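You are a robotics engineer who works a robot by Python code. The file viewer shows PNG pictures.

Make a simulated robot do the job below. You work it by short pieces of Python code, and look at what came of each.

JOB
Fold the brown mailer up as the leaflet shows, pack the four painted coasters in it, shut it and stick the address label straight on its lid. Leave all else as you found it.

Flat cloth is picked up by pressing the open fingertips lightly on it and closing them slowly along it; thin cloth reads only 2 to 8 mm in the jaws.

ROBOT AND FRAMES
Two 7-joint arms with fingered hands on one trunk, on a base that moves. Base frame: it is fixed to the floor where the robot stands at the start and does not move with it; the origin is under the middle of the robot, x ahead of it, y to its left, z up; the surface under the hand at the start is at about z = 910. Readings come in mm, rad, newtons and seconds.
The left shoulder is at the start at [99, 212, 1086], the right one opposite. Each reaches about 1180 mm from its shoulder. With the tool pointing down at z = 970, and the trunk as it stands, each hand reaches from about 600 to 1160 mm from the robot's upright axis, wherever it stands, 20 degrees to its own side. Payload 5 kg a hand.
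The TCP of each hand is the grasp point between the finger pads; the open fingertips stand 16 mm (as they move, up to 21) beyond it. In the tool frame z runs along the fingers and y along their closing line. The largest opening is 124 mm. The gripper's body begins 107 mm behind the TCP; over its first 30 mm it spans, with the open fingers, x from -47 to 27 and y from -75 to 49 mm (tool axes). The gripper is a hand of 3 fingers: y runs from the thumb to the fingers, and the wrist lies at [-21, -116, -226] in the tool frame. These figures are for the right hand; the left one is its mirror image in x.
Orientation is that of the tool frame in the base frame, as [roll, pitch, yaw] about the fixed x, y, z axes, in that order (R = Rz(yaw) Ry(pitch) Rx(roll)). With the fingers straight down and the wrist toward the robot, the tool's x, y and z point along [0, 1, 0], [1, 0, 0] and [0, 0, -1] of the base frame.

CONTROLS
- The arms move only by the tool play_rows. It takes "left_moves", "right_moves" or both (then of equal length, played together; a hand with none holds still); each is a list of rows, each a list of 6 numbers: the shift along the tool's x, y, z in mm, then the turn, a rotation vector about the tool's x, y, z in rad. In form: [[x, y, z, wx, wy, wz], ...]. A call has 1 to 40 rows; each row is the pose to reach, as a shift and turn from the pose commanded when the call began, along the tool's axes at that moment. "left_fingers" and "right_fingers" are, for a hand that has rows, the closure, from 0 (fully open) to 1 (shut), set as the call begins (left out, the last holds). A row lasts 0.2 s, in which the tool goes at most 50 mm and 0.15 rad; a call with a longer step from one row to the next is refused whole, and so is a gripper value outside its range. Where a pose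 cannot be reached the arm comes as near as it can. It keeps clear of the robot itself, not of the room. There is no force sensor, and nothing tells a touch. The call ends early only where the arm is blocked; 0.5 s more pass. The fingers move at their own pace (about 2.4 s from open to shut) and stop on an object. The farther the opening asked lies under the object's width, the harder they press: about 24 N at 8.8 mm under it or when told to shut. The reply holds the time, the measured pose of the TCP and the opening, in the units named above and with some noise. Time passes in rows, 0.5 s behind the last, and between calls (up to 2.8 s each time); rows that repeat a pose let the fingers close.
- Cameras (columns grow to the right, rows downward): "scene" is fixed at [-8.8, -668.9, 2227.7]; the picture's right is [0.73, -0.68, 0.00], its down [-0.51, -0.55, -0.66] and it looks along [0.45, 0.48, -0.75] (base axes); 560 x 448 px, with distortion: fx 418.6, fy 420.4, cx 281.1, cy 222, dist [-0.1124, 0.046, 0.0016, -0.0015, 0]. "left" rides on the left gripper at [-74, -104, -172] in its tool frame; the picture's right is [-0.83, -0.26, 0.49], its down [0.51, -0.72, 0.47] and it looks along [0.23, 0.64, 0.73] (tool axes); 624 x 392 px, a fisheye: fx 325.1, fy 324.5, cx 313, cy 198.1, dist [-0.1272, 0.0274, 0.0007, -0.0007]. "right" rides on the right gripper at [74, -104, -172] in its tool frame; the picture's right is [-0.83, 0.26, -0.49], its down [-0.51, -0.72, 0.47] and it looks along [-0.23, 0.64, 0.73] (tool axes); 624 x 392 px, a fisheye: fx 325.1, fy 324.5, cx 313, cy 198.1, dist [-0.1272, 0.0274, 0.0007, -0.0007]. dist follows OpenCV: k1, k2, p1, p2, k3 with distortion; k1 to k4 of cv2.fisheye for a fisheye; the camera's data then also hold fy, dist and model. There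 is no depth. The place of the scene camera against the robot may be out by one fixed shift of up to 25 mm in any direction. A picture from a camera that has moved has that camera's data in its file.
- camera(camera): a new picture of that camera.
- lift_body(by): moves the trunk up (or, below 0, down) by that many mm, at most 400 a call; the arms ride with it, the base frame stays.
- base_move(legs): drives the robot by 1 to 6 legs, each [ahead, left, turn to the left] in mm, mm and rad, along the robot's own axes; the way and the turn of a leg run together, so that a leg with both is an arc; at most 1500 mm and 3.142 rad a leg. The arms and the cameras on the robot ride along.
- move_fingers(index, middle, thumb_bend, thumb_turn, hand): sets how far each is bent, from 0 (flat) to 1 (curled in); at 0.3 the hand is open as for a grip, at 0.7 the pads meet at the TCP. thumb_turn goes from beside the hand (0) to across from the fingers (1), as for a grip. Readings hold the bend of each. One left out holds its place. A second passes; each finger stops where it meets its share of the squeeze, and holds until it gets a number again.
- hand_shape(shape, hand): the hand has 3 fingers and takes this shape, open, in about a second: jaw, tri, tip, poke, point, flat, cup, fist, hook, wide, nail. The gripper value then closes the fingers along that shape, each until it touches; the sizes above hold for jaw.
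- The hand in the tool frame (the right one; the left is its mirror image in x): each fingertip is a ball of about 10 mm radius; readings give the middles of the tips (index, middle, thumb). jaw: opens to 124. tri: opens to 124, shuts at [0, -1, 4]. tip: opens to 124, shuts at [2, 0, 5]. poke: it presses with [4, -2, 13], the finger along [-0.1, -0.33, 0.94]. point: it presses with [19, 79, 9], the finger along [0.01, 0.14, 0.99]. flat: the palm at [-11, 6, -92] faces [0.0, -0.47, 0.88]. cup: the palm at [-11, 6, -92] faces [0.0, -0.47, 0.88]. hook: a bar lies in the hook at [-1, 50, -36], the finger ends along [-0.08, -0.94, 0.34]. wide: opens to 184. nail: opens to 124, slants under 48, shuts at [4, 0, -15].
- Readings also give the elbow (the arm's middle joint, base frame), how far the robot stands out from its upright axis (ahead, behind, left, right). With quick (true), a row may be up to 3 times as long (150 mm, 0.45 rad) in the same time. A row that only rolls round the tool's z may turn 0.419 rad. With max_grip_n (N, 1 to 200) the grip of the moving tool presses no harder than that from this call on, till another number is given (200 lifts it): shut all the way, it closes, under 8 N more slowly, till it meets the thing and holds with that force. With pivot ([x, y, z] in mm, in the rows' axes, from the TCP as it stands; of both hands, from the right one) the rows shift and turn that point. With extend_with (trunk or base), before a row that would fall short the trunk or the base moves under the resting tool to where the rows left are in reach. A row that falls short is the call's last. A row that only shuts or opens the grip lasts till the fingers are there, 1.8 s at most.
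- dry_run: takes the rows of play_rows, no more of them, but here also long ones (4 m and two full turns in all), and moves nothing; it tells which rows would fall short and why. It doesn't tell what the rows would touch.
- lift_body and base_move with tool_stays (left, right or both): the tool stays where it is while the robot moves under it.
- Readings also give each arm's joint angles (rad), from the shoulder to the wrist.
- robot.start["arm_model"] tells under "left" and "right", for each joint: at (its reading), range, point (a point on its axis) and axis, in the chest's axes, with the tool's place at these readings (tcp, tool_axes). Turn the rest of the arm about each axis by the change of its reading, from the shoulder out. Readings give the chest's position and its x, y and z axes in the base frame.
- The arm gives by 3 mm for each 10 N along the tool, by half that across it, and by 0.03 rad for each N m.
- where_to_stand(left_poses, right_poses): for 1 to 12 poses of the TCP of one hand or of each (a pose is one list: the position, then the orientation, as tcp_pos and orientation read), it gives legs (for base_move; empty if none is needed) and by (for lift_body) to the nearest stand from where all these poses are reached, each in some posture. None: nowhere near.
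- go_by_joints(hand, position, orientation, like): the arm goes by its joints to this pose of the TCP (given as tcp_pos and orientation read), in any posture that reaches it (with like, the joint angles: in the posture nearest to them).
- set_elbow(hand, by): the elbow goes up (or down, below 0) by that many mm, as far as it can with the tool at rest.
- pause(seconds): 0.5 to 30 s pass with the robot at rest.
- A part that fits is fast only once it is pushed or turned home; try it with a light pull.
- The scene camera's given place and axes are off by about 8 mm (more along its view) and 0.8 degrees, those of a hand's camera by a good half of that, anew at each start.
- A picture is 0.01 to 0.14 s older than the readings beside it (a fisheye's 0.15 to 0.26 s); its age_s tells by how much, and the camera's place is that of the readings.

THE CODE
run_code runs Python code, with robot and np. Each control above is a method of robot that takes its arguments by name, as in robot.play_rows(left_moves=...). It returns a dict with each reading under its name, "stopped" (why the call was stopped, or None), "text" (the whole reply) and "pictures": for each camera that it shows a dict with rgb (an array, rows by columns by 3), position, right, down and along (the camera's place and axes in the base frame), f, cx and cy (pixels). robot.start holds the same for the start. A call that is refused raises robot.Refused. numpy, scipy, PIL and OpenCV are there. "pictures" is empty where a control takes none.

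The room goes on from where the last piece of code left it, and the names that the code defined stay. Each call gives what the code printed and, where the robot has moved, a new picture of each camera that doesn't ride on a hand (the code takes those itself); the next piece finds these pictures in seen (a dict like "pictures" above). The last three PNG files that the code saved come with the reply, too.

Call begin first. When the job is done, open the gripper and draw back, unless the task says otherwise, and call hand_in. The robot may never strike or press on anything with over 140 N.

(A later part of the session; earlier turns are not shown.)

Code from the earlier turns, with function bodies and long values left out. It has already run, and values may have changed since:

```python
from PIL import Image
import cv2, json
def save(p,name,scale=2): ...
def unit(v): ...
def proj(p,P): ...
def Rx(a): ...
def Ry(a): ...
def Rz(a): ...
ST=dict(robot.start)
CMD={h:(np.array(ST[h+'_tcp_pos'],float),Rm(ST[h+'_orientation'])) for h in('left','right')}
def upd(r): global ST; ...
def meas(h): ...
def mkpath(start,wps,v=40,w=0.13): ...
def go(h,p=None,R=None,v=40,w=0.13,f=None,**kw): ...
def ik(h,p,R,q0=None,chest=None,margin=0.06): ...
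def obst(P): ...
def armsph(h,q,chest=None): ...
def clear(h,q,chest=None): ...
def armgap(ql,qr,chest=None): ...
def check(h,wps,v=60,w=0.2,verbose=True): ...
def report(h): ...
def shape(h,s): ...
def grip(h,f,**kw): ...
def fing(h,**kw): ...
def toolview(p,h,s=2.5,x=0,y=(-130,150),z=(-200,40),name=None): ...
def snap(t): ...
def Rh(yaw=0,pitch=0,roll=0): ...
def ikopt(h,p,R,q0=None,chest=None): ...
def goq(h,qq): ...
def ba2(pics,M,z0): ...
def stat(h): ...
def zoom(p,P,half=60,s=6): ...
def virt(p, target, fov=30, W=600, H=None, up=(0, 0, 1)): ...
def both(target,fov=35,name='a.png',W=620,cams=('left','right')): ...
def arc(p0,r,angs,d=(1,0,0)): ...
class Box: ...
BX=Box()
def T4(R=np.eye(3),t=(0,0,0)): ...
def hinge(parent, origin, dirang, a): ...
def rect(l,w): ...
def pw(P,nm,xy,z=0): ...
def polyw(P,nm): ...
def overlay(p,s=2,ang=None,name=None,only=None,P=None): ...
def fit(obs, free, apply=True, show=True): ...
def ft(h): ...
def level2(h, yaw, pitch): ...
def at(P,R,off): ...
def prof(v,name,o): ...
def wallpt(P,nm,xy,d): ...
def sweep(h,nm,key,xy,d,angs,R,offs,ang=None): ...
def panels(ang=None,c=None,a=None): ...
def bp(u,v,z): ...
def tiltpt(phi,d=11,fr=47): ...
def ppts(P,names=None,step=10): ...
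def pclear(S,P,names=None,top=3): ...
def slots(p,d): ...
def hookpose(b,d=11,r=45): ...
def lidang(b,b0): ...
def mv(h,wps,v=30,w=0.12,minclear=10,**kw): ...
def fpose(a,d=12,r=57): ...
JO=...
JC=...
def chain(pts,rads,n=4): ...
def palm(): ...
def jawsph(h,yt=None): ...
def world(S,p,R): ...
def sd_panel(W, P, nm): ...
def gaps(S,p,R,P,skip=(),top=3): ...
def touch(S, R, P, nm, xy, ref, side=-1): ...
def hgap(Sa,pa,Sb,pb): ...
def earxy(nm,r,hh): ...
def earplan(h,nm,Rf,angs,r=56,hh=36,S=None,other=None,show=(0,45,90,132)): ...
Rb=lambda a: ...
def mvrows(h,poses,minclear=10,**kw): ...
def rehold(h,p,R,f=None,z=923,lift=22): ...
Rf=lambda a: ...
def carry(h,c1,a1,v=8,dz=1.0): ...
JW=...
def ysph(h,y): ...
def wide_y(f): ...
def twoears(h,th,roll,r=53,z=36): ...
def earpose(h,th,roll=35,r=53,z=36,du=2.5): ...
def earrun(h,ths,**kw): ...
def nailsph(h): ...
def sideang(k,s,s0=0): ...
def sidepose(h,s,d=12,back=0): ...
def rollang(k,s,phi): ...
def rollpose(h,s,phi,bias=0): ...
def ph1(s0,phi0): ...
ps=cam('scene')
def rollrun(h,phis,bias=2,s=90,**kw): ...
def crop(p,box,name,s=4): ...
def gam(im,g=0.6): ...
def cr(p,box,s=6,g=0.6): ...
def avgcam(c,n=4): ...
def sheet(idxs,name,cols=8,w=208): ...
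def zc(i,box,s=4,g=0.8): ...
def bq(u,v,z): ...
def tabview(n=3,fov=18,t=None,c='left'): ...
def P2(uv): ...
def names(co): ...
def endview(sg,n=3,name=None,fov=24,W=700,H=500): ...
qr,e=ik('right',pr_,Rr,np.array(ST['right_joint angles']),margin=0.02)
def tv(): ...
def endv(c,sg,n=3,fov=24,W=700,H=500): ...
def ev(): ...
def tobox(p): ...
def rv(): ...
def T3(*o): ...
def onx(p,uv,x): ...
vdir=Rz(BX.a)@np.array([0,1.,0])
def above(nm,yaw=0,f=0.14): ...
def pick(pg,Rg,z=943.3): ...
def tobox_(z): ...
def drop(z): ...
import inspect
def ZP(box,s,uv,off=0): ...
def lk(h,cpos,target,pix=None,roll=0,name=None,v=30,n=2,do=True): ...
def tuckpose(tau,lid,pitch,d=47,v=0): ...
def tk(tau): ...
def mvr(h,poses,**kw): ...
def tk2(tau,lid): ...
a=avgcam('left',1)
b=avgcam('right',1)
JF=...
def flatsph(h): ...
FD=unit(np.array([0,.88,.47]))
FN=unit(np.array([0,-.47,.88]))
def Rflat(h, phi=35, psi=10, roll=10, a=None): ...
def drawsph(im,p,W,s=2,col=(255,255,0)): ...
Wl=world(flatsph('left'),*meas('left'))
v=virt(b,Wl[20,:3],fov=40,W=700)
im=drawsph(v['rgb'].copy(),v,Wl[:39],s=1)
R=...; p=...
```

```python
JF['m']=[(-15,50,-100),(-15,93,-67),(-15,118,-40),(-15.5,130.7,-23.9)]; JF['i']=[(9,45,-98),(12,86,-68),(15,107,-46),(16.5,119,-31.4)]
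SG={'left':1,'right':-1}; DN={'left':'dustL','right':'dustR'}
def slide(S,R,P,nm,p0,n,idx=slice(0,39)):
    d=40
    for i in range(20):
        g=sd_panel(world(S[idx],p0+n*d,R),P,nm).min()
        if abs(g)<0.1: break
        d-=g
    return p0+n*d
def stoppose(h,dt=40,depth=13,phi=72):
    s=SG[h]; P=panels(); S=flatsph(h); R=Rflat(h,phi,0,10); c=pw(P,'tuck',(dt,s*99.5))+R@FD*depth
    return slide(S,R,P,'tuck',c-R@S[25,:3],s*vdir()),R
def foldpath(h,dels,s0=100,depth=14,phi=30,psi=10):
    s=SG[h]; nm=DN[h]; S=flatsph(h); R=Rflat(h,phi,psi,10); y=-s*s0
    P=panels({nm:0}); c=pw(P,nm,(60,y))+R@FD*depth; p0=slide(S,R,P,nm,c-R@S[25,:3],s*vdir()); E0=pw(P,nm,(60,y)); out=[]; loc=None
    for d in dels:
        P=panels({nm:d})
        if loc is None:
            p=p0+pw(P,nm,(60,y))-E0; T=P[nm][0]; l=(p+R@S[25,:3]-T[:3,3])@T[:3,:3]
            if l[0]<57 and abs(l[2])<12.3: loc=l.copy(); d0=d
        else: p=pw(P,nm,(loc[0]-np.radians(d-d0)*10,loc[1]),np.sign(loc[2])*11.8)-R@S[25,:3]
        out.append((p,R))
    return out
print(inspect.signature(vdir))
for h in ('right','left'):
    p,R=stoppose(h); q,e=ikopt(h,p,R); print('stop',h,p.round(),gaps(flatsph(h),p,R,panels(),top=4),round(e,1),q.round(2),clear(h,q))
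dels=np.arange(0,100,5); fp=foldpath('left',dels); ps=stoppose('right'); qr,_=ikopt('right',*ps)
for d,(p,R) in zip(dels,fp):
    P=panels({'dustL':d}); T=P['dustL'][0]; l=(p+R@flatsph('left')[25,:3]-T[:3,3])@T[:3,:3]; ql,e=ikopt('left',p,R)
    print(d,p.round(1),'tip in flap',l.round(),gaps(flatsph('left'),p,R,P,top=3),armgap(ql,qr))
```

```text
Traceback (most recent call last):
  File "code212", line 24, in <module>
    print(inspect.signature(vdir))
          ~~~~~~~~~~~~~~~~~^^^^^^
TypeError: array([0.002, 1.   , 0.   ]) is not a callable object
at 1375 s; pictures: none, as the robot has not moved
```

```python
def vdir(): return Rz(BX.a)[:,1]
def udir(): return Rz(BX.a)[:,0]
for h in ('right','left'):
    p,R=stoppose(h); q,e=ikopt(h,p,R); print('stop',h,p.round(),gaps(flatsph(h),p,R,panels(),top=4),round(e,1),q.round(2),clear(h,q))
dels=np.arange(0,100,5); fp=foldpath('left',dels); ps=stoppose('right'); qr,_=ikopt('right',*ps)
for d,(p,R) in zip(dels,fp):
    P=panels({'dustL':d}); T=P['dustL'][0]; l=(p+R@flatsph('left')[25,:3]-T[:3,3])@T[:3,:3]; ql,e=ikopt('left',p,R)
    print(d,p.round(1),'tip in flap',l.round(),gaps(flatsph('left'),p,R,P,top=3),armgap(ql,qr))
```

```text
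stop right [ 683.   74. 1237.] [(0, 'tuck', 24), (20, 'lid', 25), (22, 'dustR', 25), (139, 'iR', 25)] 0.0 [ 2.37  0.52 -1.18  1.27  1.64 -1.51  2.48] ('fan', 195, 15)
stop left [ 683.  133. 1237.] [(0, 'tuck', 24), (20, 'lid', 25), (22, 'dustL', 25), (139, 'iL', 25)] 0.0 [ 2.37  0.5  -1.18  1.26  1.63 -1.5   2.48] ('leaflet', 198, 9)
0 [ 639.7  213.9 1154.5] tip in flap [ 66. -94. -13.] [(0, 'dustL', 23), (55, 'lid', 25), (70, 'tuck', 12)] 293
5 [ 634.5  213.7 1155. ] tip in flap [ 65. -94. -13.] [(0, 'dustL', 23), (54, 'lid', 25), (69, 'tuck', 12)] 293
10 [ 629.4  213.  1155.5] tip in flap [ 63. -94. -13.] [(0, 'dustL', 23), (53, 'lid', 25), (68, 'tuck', 12)] 293
15 [ 624.3  211.9 1156. ] tip in flap [ 62. -94. -14.] [(0, 'dustL', 23), (52, 'lid', 25), (67, 'tuck', 12)] 293
20 [ 619.3  210.3 1156.5] tip in flap [ 61. -94. -14.] [(0, 'dustL', 23), (51, 'lid', 25), (66, 'tuck', 12)] 293
25 [ 614.5  208.3 1156.9] tip in flap [ 60. -94. -14.] [(0, 'dustL', 23), (50, 'lid', 25), (64, 'tuck', 12)] 292
30 [ 609.9  205.9 1157.4] tip in flap [ 59. -94. -14.] [(0, 'dustL', 23), (48, 'lid', 25), (62, 'tuck', 12)] 290
35 [ 605.5  203.1 1157.8] tip in flap [ 57. -94. -14.] [(0, 'dustL', 23), (47, 'lid', 25), (60, 'tuck', 12)] 289
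40 [ 601.3  199.9 1158.2] tip in flap [ 56. -94. -13.] [(0, 'dustL', 23), (46, 'lid', 25), (58, 'tuck', 12)] 287
45 [ 597.5  196.4 1158.6] tip in flap [ 55. -94. -13.] [(0, 'dustL', 23), (45, 'lid', 25), (55, 'tuck', 12)] 285
50 [ 593.9  192.5 1158.9] tip in flap [ 54. -94. -12.] [(0, 'dustL', 24), (44, 'lid', 25), (52, 'tuck', 12)] 282
55 [ 590.8  188.4 1159.2] tip in flap [ 53. -94. -12.] [(0, 'dustL', 24), (42, 'lid', 25), (49, 'tuck', 12)] 279
60 [ 588.2  184.6 1159.5] tip in flap [ 52. -94. -12.] [(0, 'dustL', 25), (42, 'lid', 25), (46, 'tuck', 12)] 277
65 [ 586.   180.7 1159.7] tip in flap [ 51. -94. -12.] [(0, 'dustL', 25), (41, 'lid', 25), (44, 'tuck', 12)] 274
70 [ 584.1  176.7 1159.9] tip in flap [ 50. -94. -12.] [(0, 'dustL', 25), (40, 'lid', 25), (41, 'tuck', 12)] 271
75 [ 582.7  172.6 1160. ] tip in flap [ 49. -94. -12.] [(0, 'dustL', 25), (38, 'tuck', 12), (39, 'lid', 25)] 268
80 [ 581.6  168.4 1160.1] tip in flap [ 49. -94. -12.] [(0, 'dustL', 25), (35, 'tuck', 12), (38, 'lid', 25)] 265
85 [ 580.9  164.3 1160.2] tip in flap [ 48. -94. -12.] [(0, 'dustL', 25), (33, 'tuck', 12), (37, 'lid', 25)] 261
90 [ 580.5  160.2 1160.2] tip in flap [ 47. -94. -12.] [(0, 'dustL', 25), (30, 'tuck', 12), (36, 'lid', 25)] 258
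95 [ 580.5  156.1 1160.2] tip in flap [ 46. -94. -12.] [(0, 'dustL', 25), (28, 'tuck', 12), (36, 'lid', 25)] 255
at 1375 s; pictures: none, as the robot has not moved
```

```python
fp=foldpath('left',dels,depth=17); ps=stoppose('right')
def fchk(h,wps,P=None,skip=()):
    S=flatsph(h); P=P or panels(); return min(gaps(S,p,R,P,skip=skip,top=1)[0] for p,R in mkpath(CMD[h],wps,15,0.06))
wr=[(np.array([500,-20,1220.]),Rflat('right',40,10,10)),(ps[0]+[-30,-50,50],ps[1]),(ps[0]-25*vdir(),ps[1])]
wl=[(np.array([500,250,1190.]),fp[0][1]),(fp[0][0]+25*vdir(),fp[0][1])]
print(fchk('right',wr),fchk('left',wl))
if fchk('right',wr)[0]>15 and fchk('left',wl)[0]>15:
    mv('right',wr,v=20,w=0.12); mv('left',wl,v=20,w=0.12)
a=avgcam('left',2); b=avgcam('right',2)
ia=overlay(a); drawsph(ia,a,world(flatsph('right'),*meas('right'))[[12,21,25,38]]); Image.fromarray(ia).save('a.png')
ib=overlay(b); drawsph(ib,b,world(flatsph('left'),*meas('left'))[[12,21,25,38]]); Image.fromarray(ib).save('b.png')
print(ST['left_joint angles'],ST['right_joint angles'],ST['left_fingertips'],ST['right_fingertips'])
```

```text
(23, 'tuck', 25) (19, 'dustL', 25)
right: pos [ 683.    46.1 1235.9] err [ 0.3 -3.3 -1.5] rerr [-0.1  0.1  0.1] w 0.2 clear ('fan', 183, 15)
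left: pos [ 640.   234.9 1153.1] err [-2.3 -2.5  0.1] rerr [-0.1 -0.  -0.1] w 119.0 clear ('counter', 122, 8)
[1.45, 0.215, 0.0, 1.831, 0.812, -1.506, 1.798] [2.58, 0.599, -1.562, 1.274, 1.913, -1.323, 2.4] [[-16.1, 118.0, -30.7], [14.8, 130.6, -23.9], [-54.2, 68.5, -57.3]] [[16.5, 119.0, -31.4], [-15.6, 130.7, -23.9], [50.6, 68.9, -58.4]]
at 1387 s; pictures: scene, a.png, b.png
```

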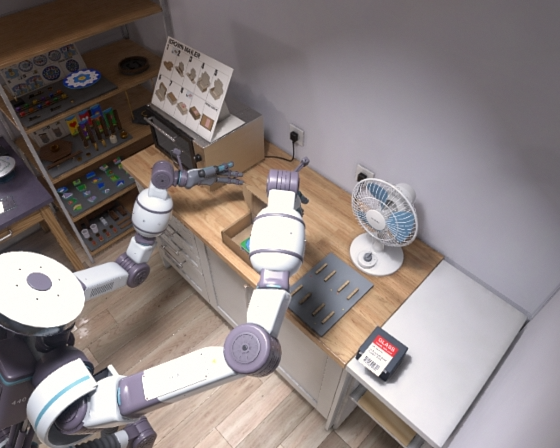

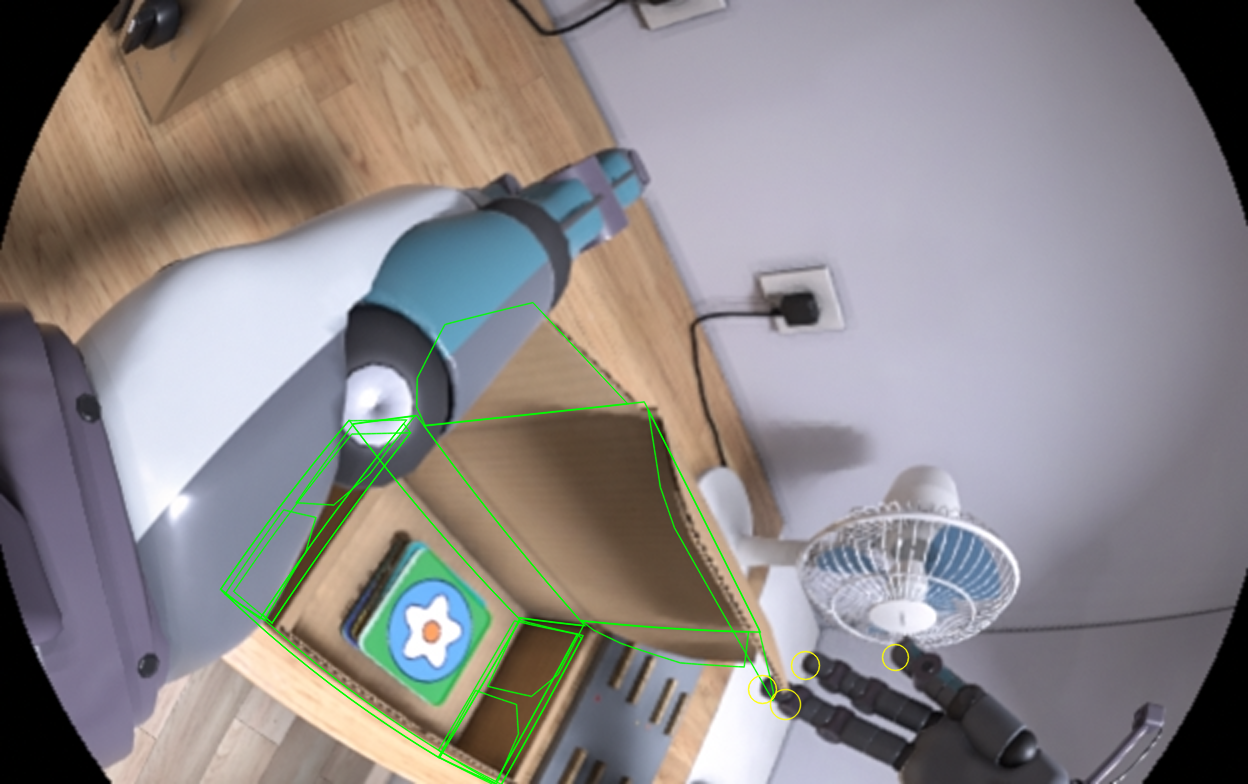

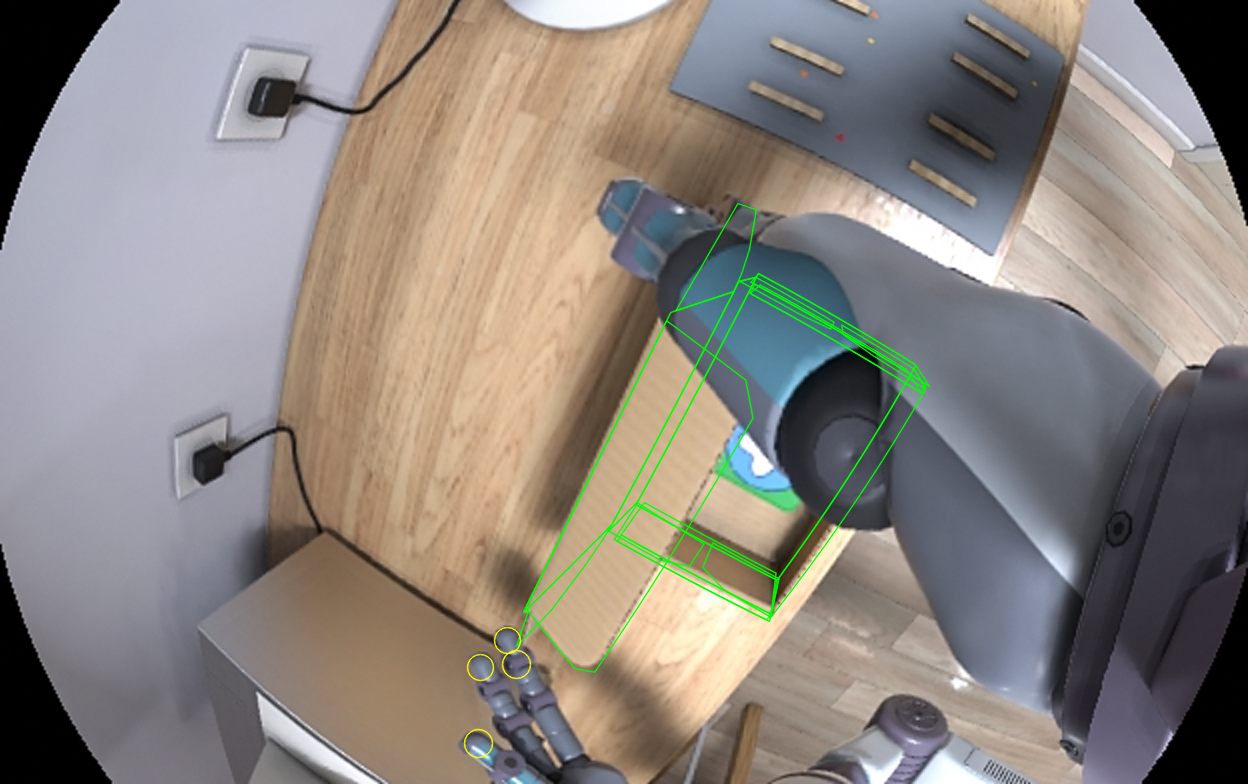

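```python
BX.ang['tuck']=60
ps=stoppose('right',dt=38,depth=15)
go('right',ps[0]+1.5*vdir(),ps[1],v=6)
go('left',fp[0][0]+4*vdir(),fp[0][1],v=6)
dd=np.arange(0,42,2.5); fpa=foldpath('left',dd,depth=17)
mvr('left',[(p+vdir()*(2.5 if d>15 else 3.5-d/15),R) for d,(p,R) in zip(dd,fpa)])
print(report('right'))
def shots(ang=None,n=1):
    a=avgcam('left',n); b=avgcam('right',n)
    ia=overlay(a,ang=ang); drawsph(ia,a,world(flatsph('right'),*meas('right'))[[12,25,38]]); Image.fromarray(ia).save('a.png')
    ib=overlay(b,ang=ang); drawsph(ib,b,world(flatsph('left'),*meas('left'))[[12,25,38]]); Image.fromarray(ib).save('b.png')
    return a,b
a,b=shots({'dustL':40}); print(ST['left_fingertips'],ST['right_fingertips'])
```

```text
right: pos [ 688.4   74.1 1237.7] err [ 1.1 -2.  -0.2] rerr [-0.1  0.1  0.1] w 0.2 clear ('fan', 190, 15)
left: pos [ 639.3  213.9 1152.3] err [-3.  -2.5 -0.7] rerr [ 0.1 -0.1  0.1] w 119.0 clear ('counter', 122, 8)
left: pos [ 603.9  200.1 1157.2] err [ 0.  -0.8  0.5] rerr [ 0.5 -0.1  0.5] w 119.0 clear ('counter', 140, 8)
right: pos [ 688.7   72.8 1235.7] err [ 1.4 -3.3 -2.2] rerr [-0.4  0.2 -0. ] w 0.2 clear ('fan', 188, 15)
[[-16.1, 118.0, -30.7], [14.8, 130.6, -23.9], [-51.6, 69.1, -58.6]] [[16.5, 119.0, -31.4], [-14.9, 131.1, -25.2], [50.6, 68.9, -58.4]]
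at 1394 s; pictures: scene, a.png, b.png
```

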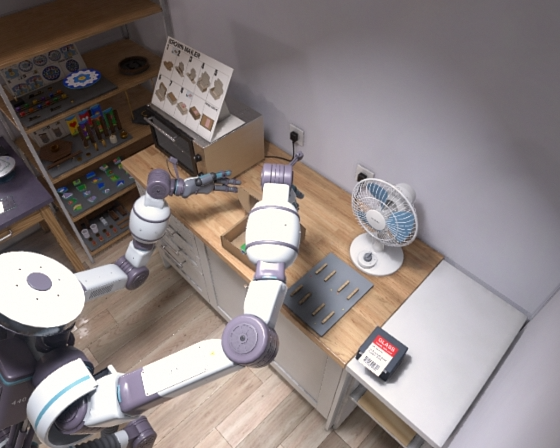

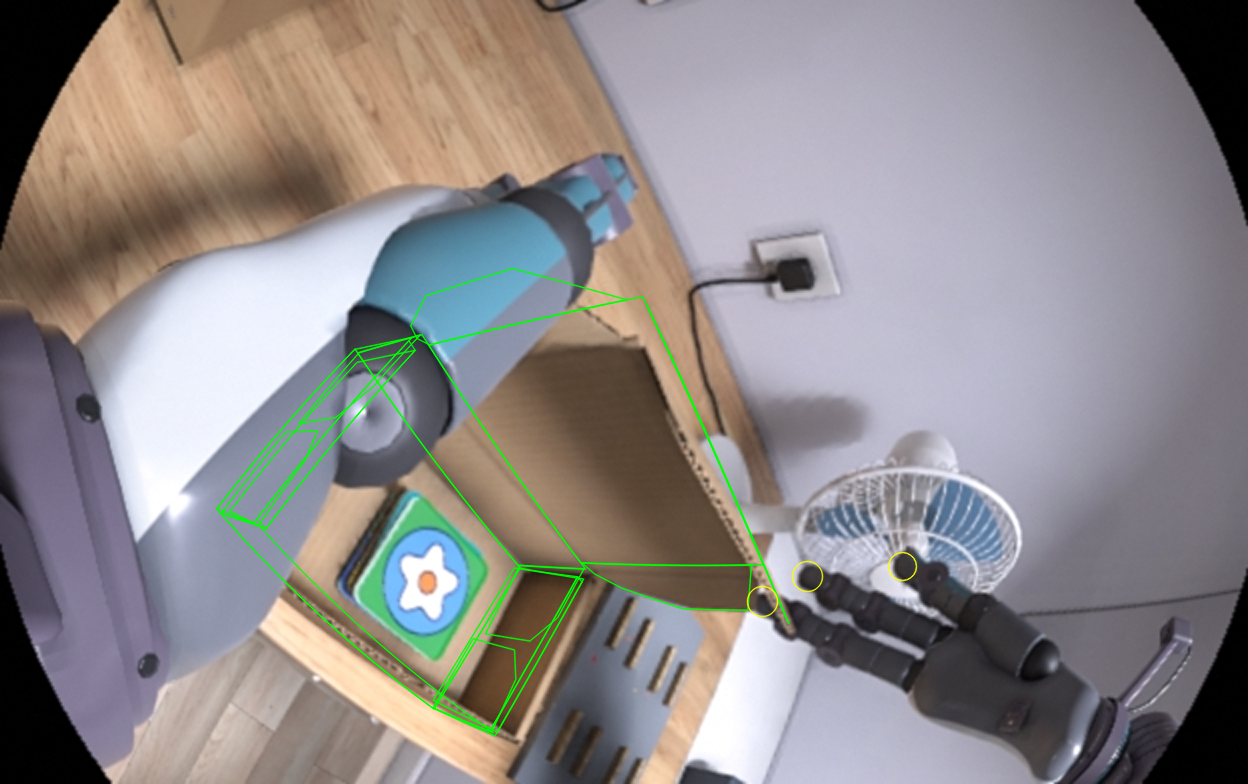

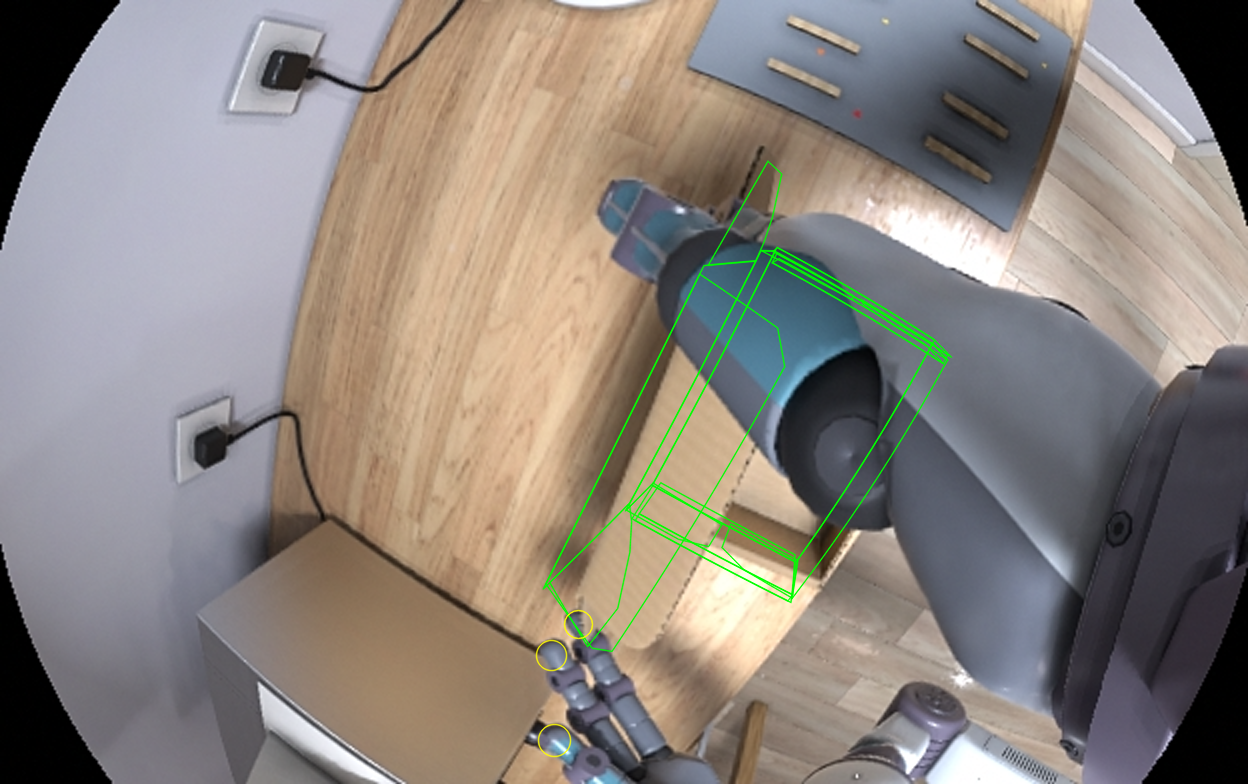

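```python
Image.fromarray(zc(a,(200,130,460,390),4,0.7)).save('a.png')
Image.fromarray(zc(b,(250,200,450,380),5,0.8)).save('b.png')
sc=avgcam('scene',3); Image.fromarray(zc(sc,(200,150,330,290),7,0.8)).save('c.png')
```

```text
at 1394 s; pictures: a.png, b.png, c.png
```

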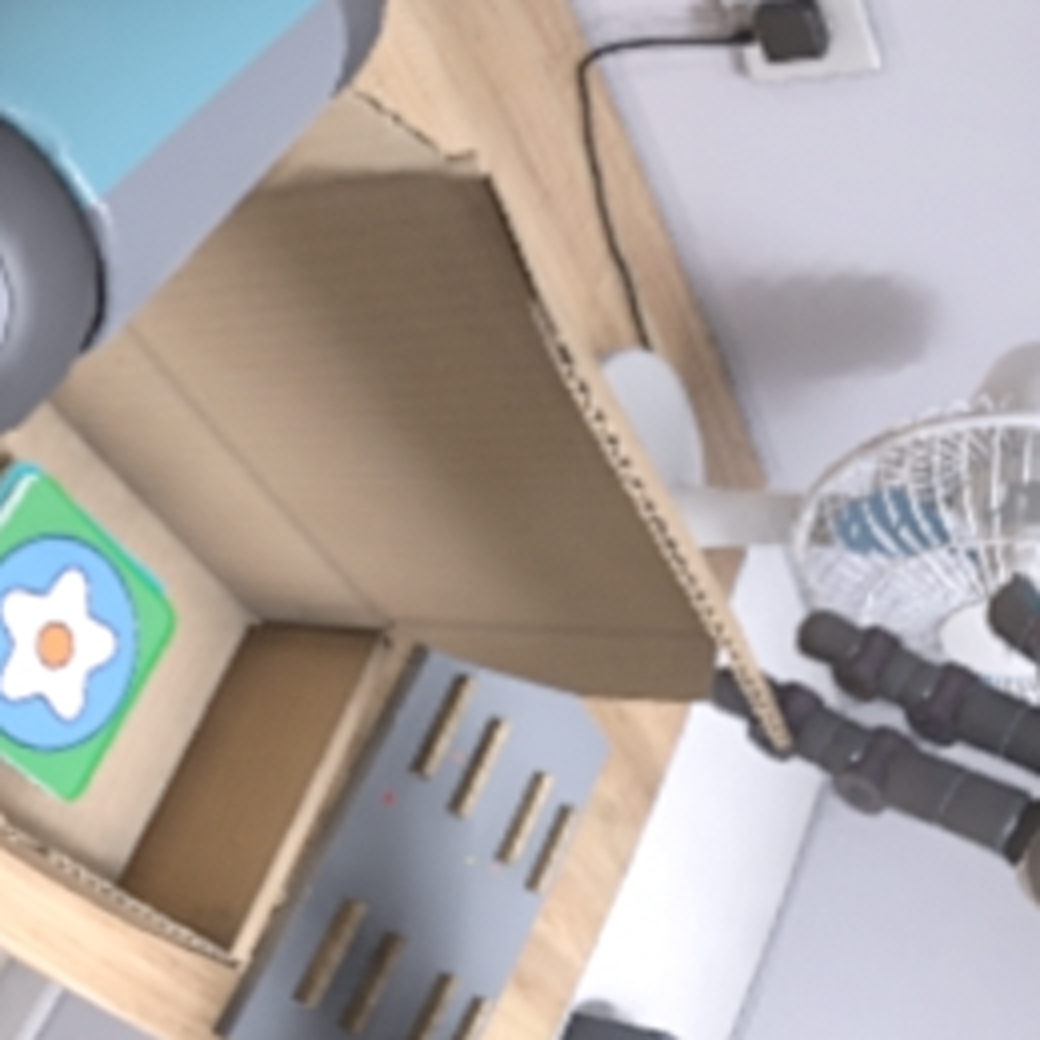

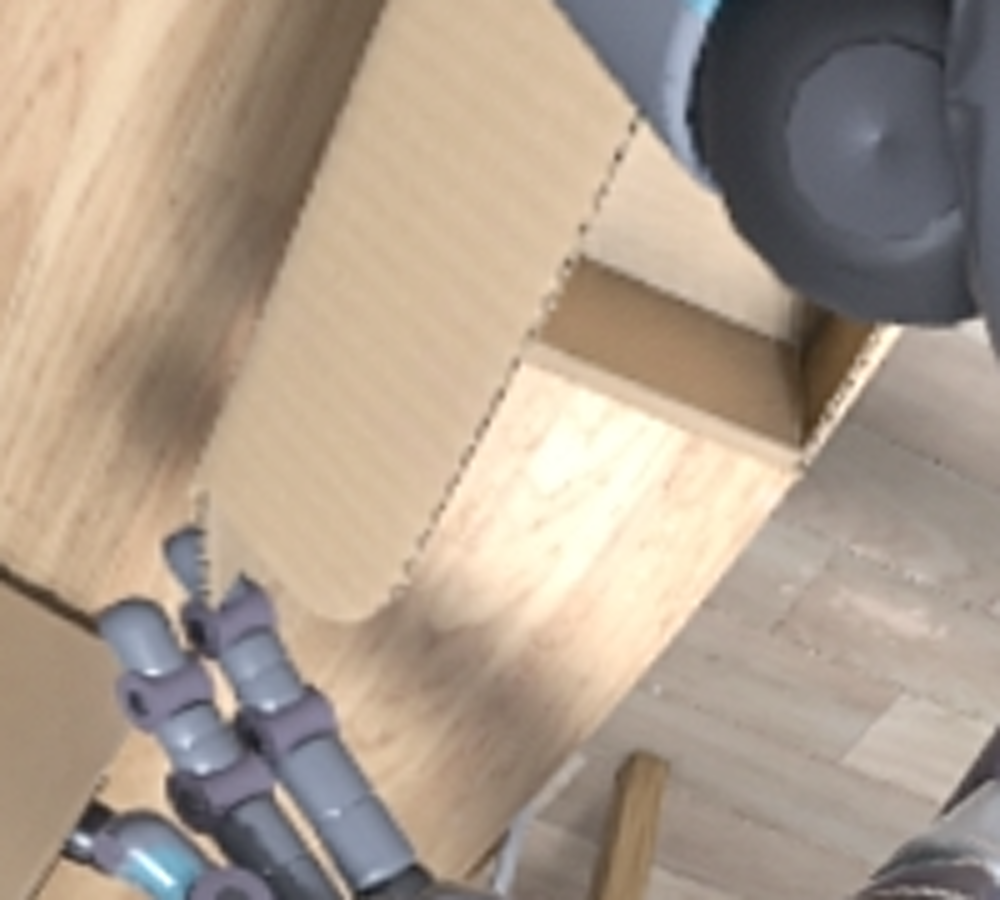

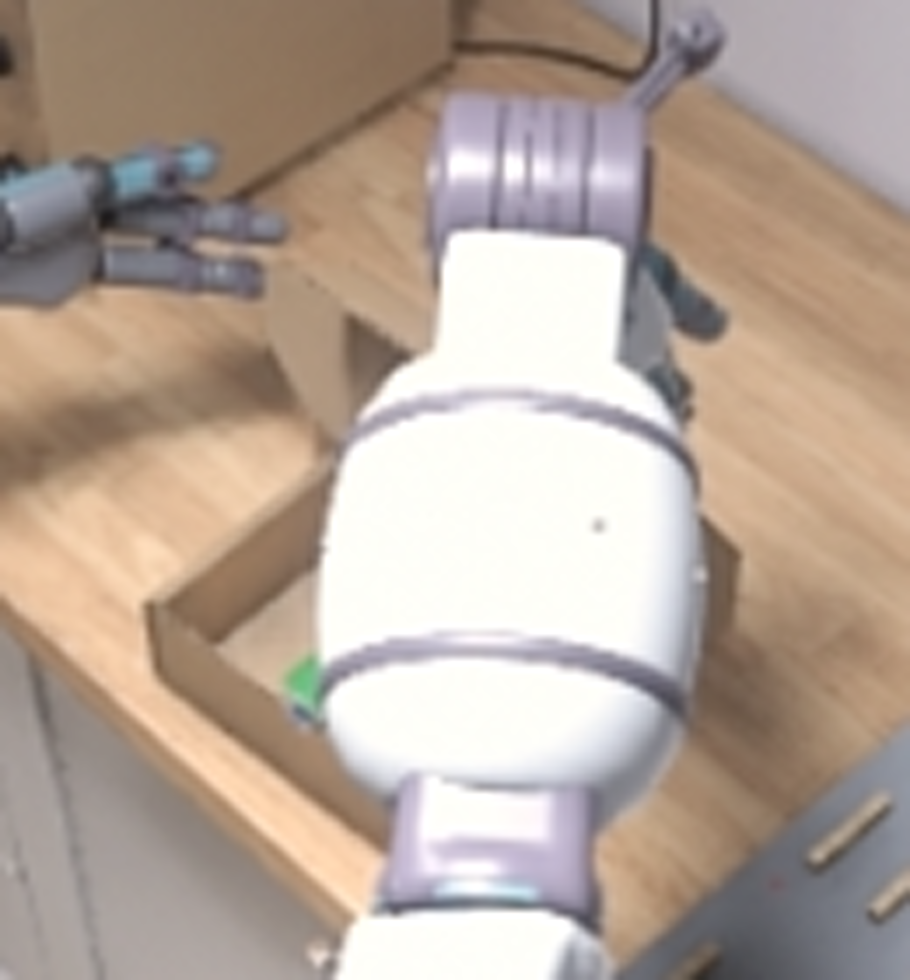

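```python
def Z2(box,s,uv,off=0): return (ZP(box,s,uv,off)+.5)*2-.5
A=lambda uv:Z2((200,130),4,uv); B=lambda uv:Z2((250,200),5,uv)
P=panels()
for nm,xy in(('lid',(144.5,104)),('front',(67.5,112)),('sL',(67.4,73.5)),('sR',(67.4,73.5)),('dustR',(60,117)),('dustL',(60,-117))): print(nm,xy,tobox(pw(P,nm,xy)).round())
obs=[(a,'lid',(144.5,104),A((474,153))),(a,'dustL',(0,-136),A((447,158))),(a,'lid',(0,-104),A((388,625))),(a,'front',(67.5,112),A((236,962))),(a,'dustR',(60,63),A((582,694))),
 (b,'lid',(144.5,104),B((197,490))),(b,'front',(67.5,-112),B((802,466))),(b,'dustR',(60,117),(762,148))]
d=fit(obs,['x','y','a','lid'])
for dl in (10,20,30):
    P=panels({'dustL':dl}); print(dl,gaps(flatsph('left'),*meas('left'),P), (proj(a,pw(P,'dustL',(30,-126.5)))[0]-[200,130])*4,(proj(b,pw(P,'dustL',(60,-117)))[0]-[250,200])*5)
P=panels(); print(gaps(flatsph('right'),*meas('right'),P))
def inpanel(h,nm,i=25,P=None):
    P=P or panels(); T=P[nm][0]; return ((world(flatsph(h),*meas(h))[i,:3]-T[:3,3])@T[:3,:3]).round(1)
print(inpanel('right','tuck',23),inpanel('left','dustL',25,panels({'dustL':20})))
overlay(a,ang={'dustL':20},name='a.png'); overlay(b,ang={'dustL':20},name='b.png')
```

```text
lid (144.5, 104) [  95.  104. 1122.]
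front (67.5, 112) [ -72. -112.  978.]
sL (67.4, 73.5) [-74. 116. 978.]
sR (67.4, 73.5) [  73. -115.  978.]
dustR (60, 117) [  92. -164. 1095.]
dustL (60, -117) [  92.  164. 1095.]
{'x': 617.7, 'y': 86.5, 'a': 4.9, 'lid': 2.0} res [-0.7  0.2 -2.   0.2 -2.9 -3.2 -2.1 -1.  -0.6 -0.1 -1.4 -1.   0.9 -0.7  1.  -3.5]
10 [(-3, 'dustL', 24), (52, 'lid', 25), (66, 'tuck', 12)] [333.348  79.289] [200.815 604.292]
20 [(6, 'dustL', 23), (52, 'lid', 25), (66, 'tuck', 12)] [327.665  98.537] [237.022 615.261]
30 [(15, 'dustL', 22), (52, 'lid', 25), (66, 'tuck', 12)] [324.357 120.292] [273.676 620.934]
[(-7, 'tuck', 23), (14, 'lid', 25), (17, 'dustR', 25)]
[  31.7 -103.     3.6] [ 60.  -96.2 -20.8]
at 1394 s; pictures: a.png, b.png
```

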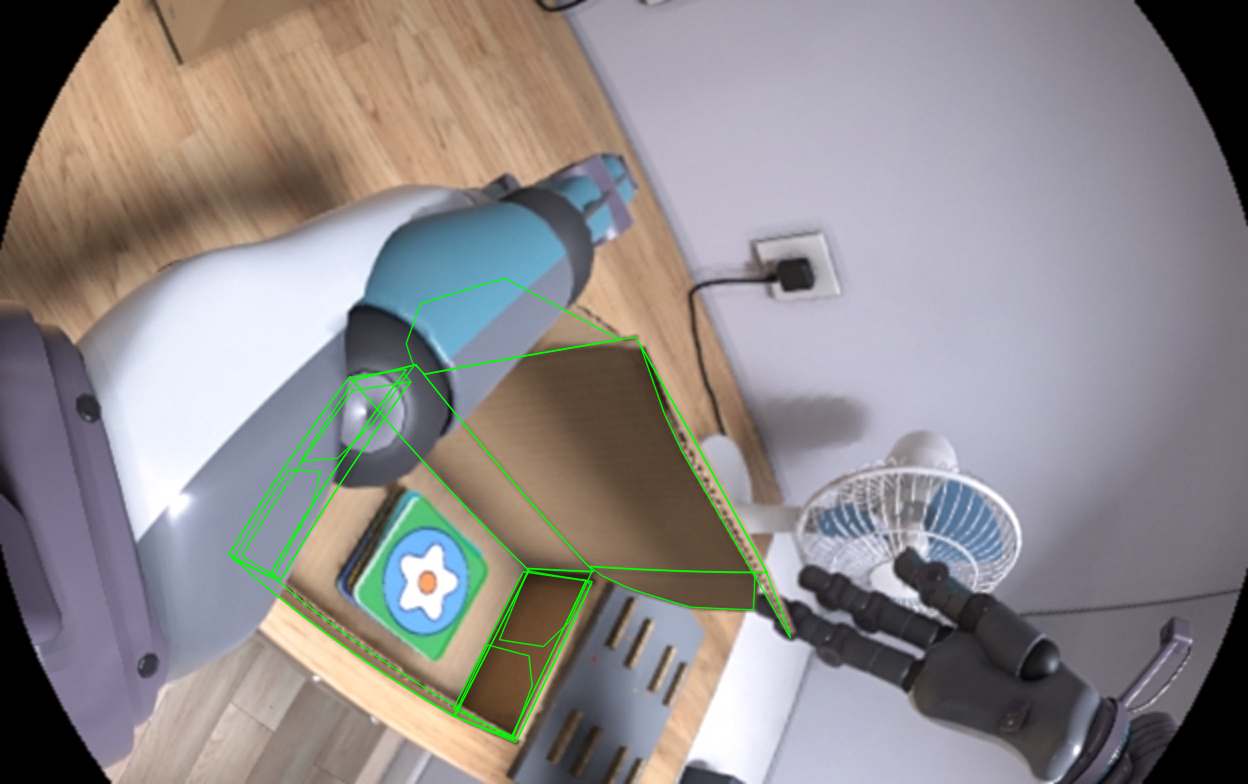

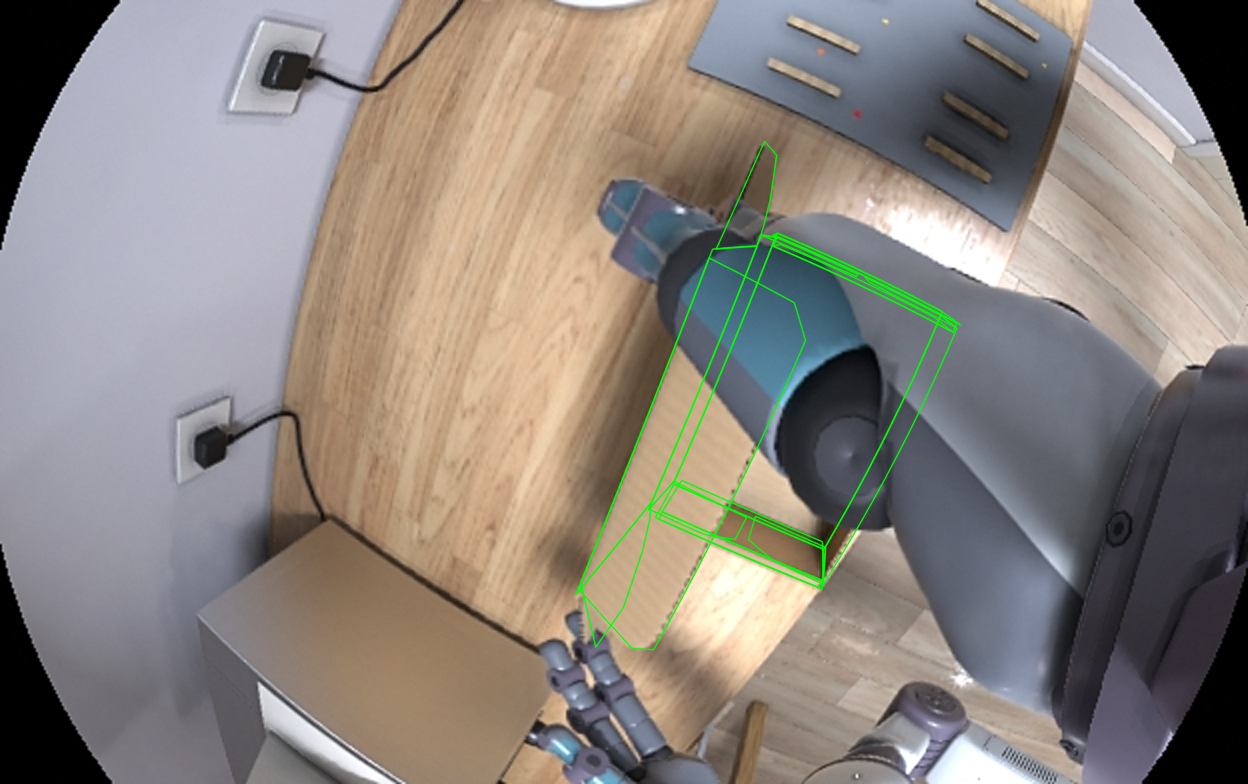

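```python
dd=np.r_[11,np.arange(17,101,3.)]; fpa=foldpath('left',dd,depth=17); pL,RL=CMD['left']
pathL=[(pL+p-fpa[0][0]+udir()*14*min(1,(d-11)/60),RL) for d,(p,R) in zip(dd,fpa)]
k=int(np.argmin(abs(dd-60))); mvr('left',pathL[1:k+1]); print(report('right'))
a,b=shots({'dustL':60}); print(ST['left_fingertips'],ST['right_fingertips'])
```

```text
left: pos [ 576.9  169.2 1160.6] err [-0.9 -1.7  1.1] rerr [ 0.2 -0.2  0.1] w 119.0 clear ('counter', 154, 8)
right: pos [ 687.7   74.1 1236.9] err [ 0.4 -2.  -1. ] rerr [-0.1  0.1  0.1] w 0.2 clear ('fan', 189, 15)
[[-16.1, 118.0, -30.7], [14.8, 130.6, -23.9], [-51.6, 69.1, -58.6]] [[16.5, 119.0, -31.4], [-15.8, 133.4, -28.0], [50.6, 68.9, -58.4]]
at 1397 s; pictures: scene, a.png, b.png
```

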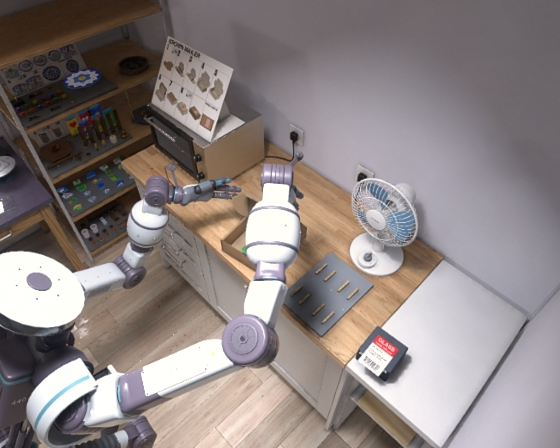

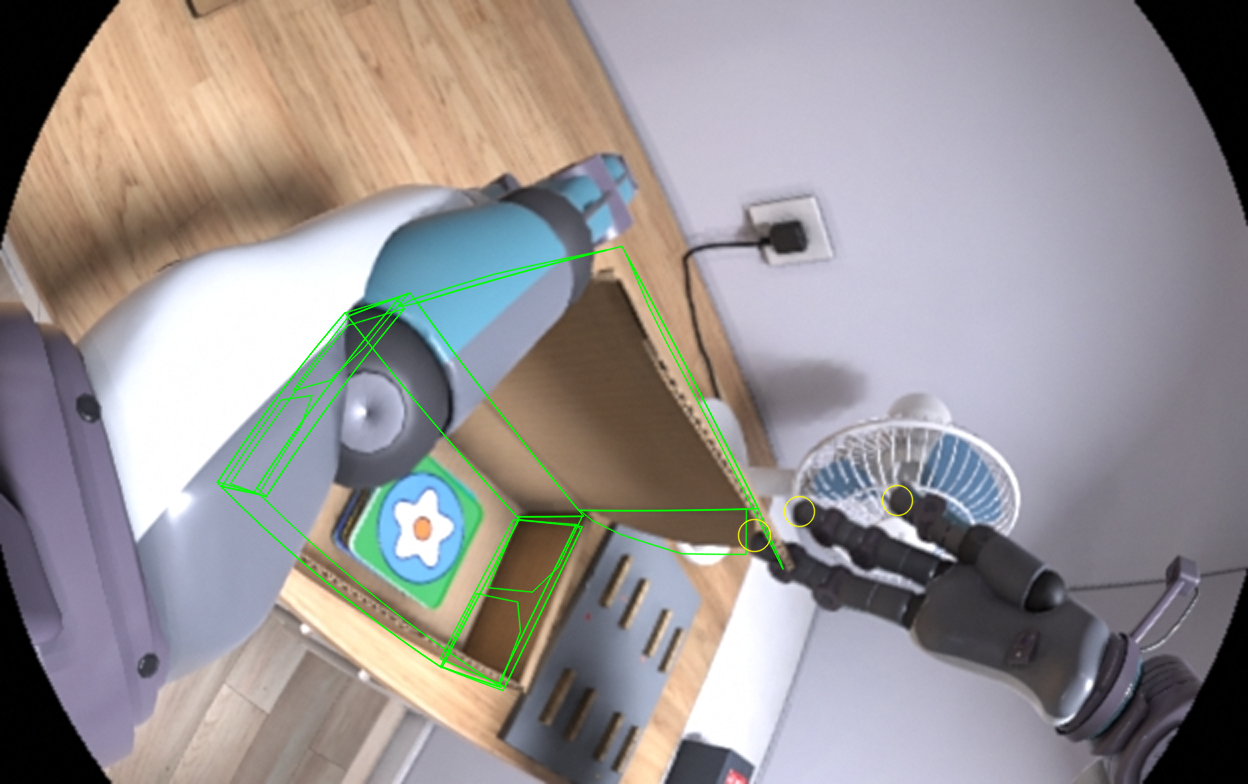

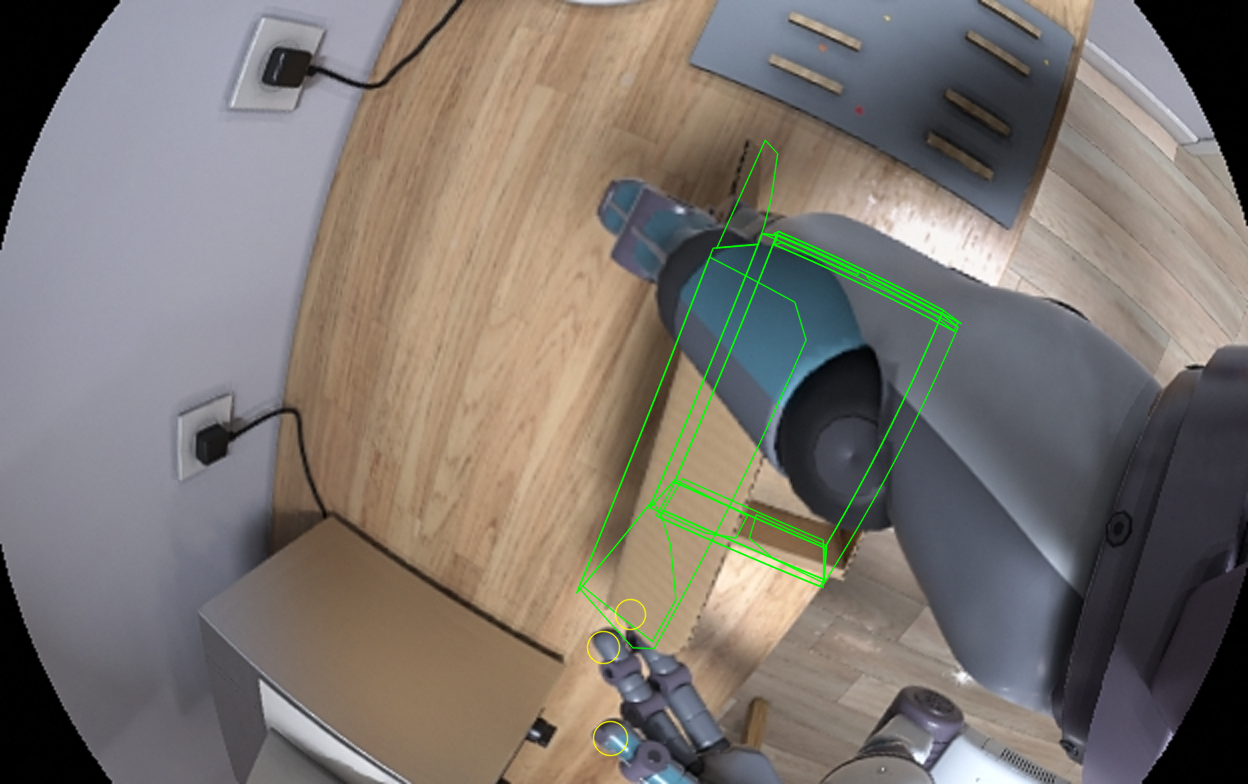

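```python
Image.fromarray(zc(a,(200,110,460,370),4,0.7)).save('a.png')
Image.fromarray(zc(b,(270,210,470,390),5,0.8)).save('b.png')
sc=avgcam('scene',3); Image.fromarray(zc(sc,(200,150,330,290),7,0.8)).save('c.png')
print(ST['left_fingertips'],ST['left_bend'],ST['right_bend'])
```

```text
[[-16.1, 118.0, -30.7], [14.8, 130.6, -23.9], [-51.6, 69.1, -58.6]] [0.0, 0.0, 0.71, 0.0] [0.0, 0.0, 0.32, 0.0]
at 1397 s; pictures: a.png, b.png, c.png
```

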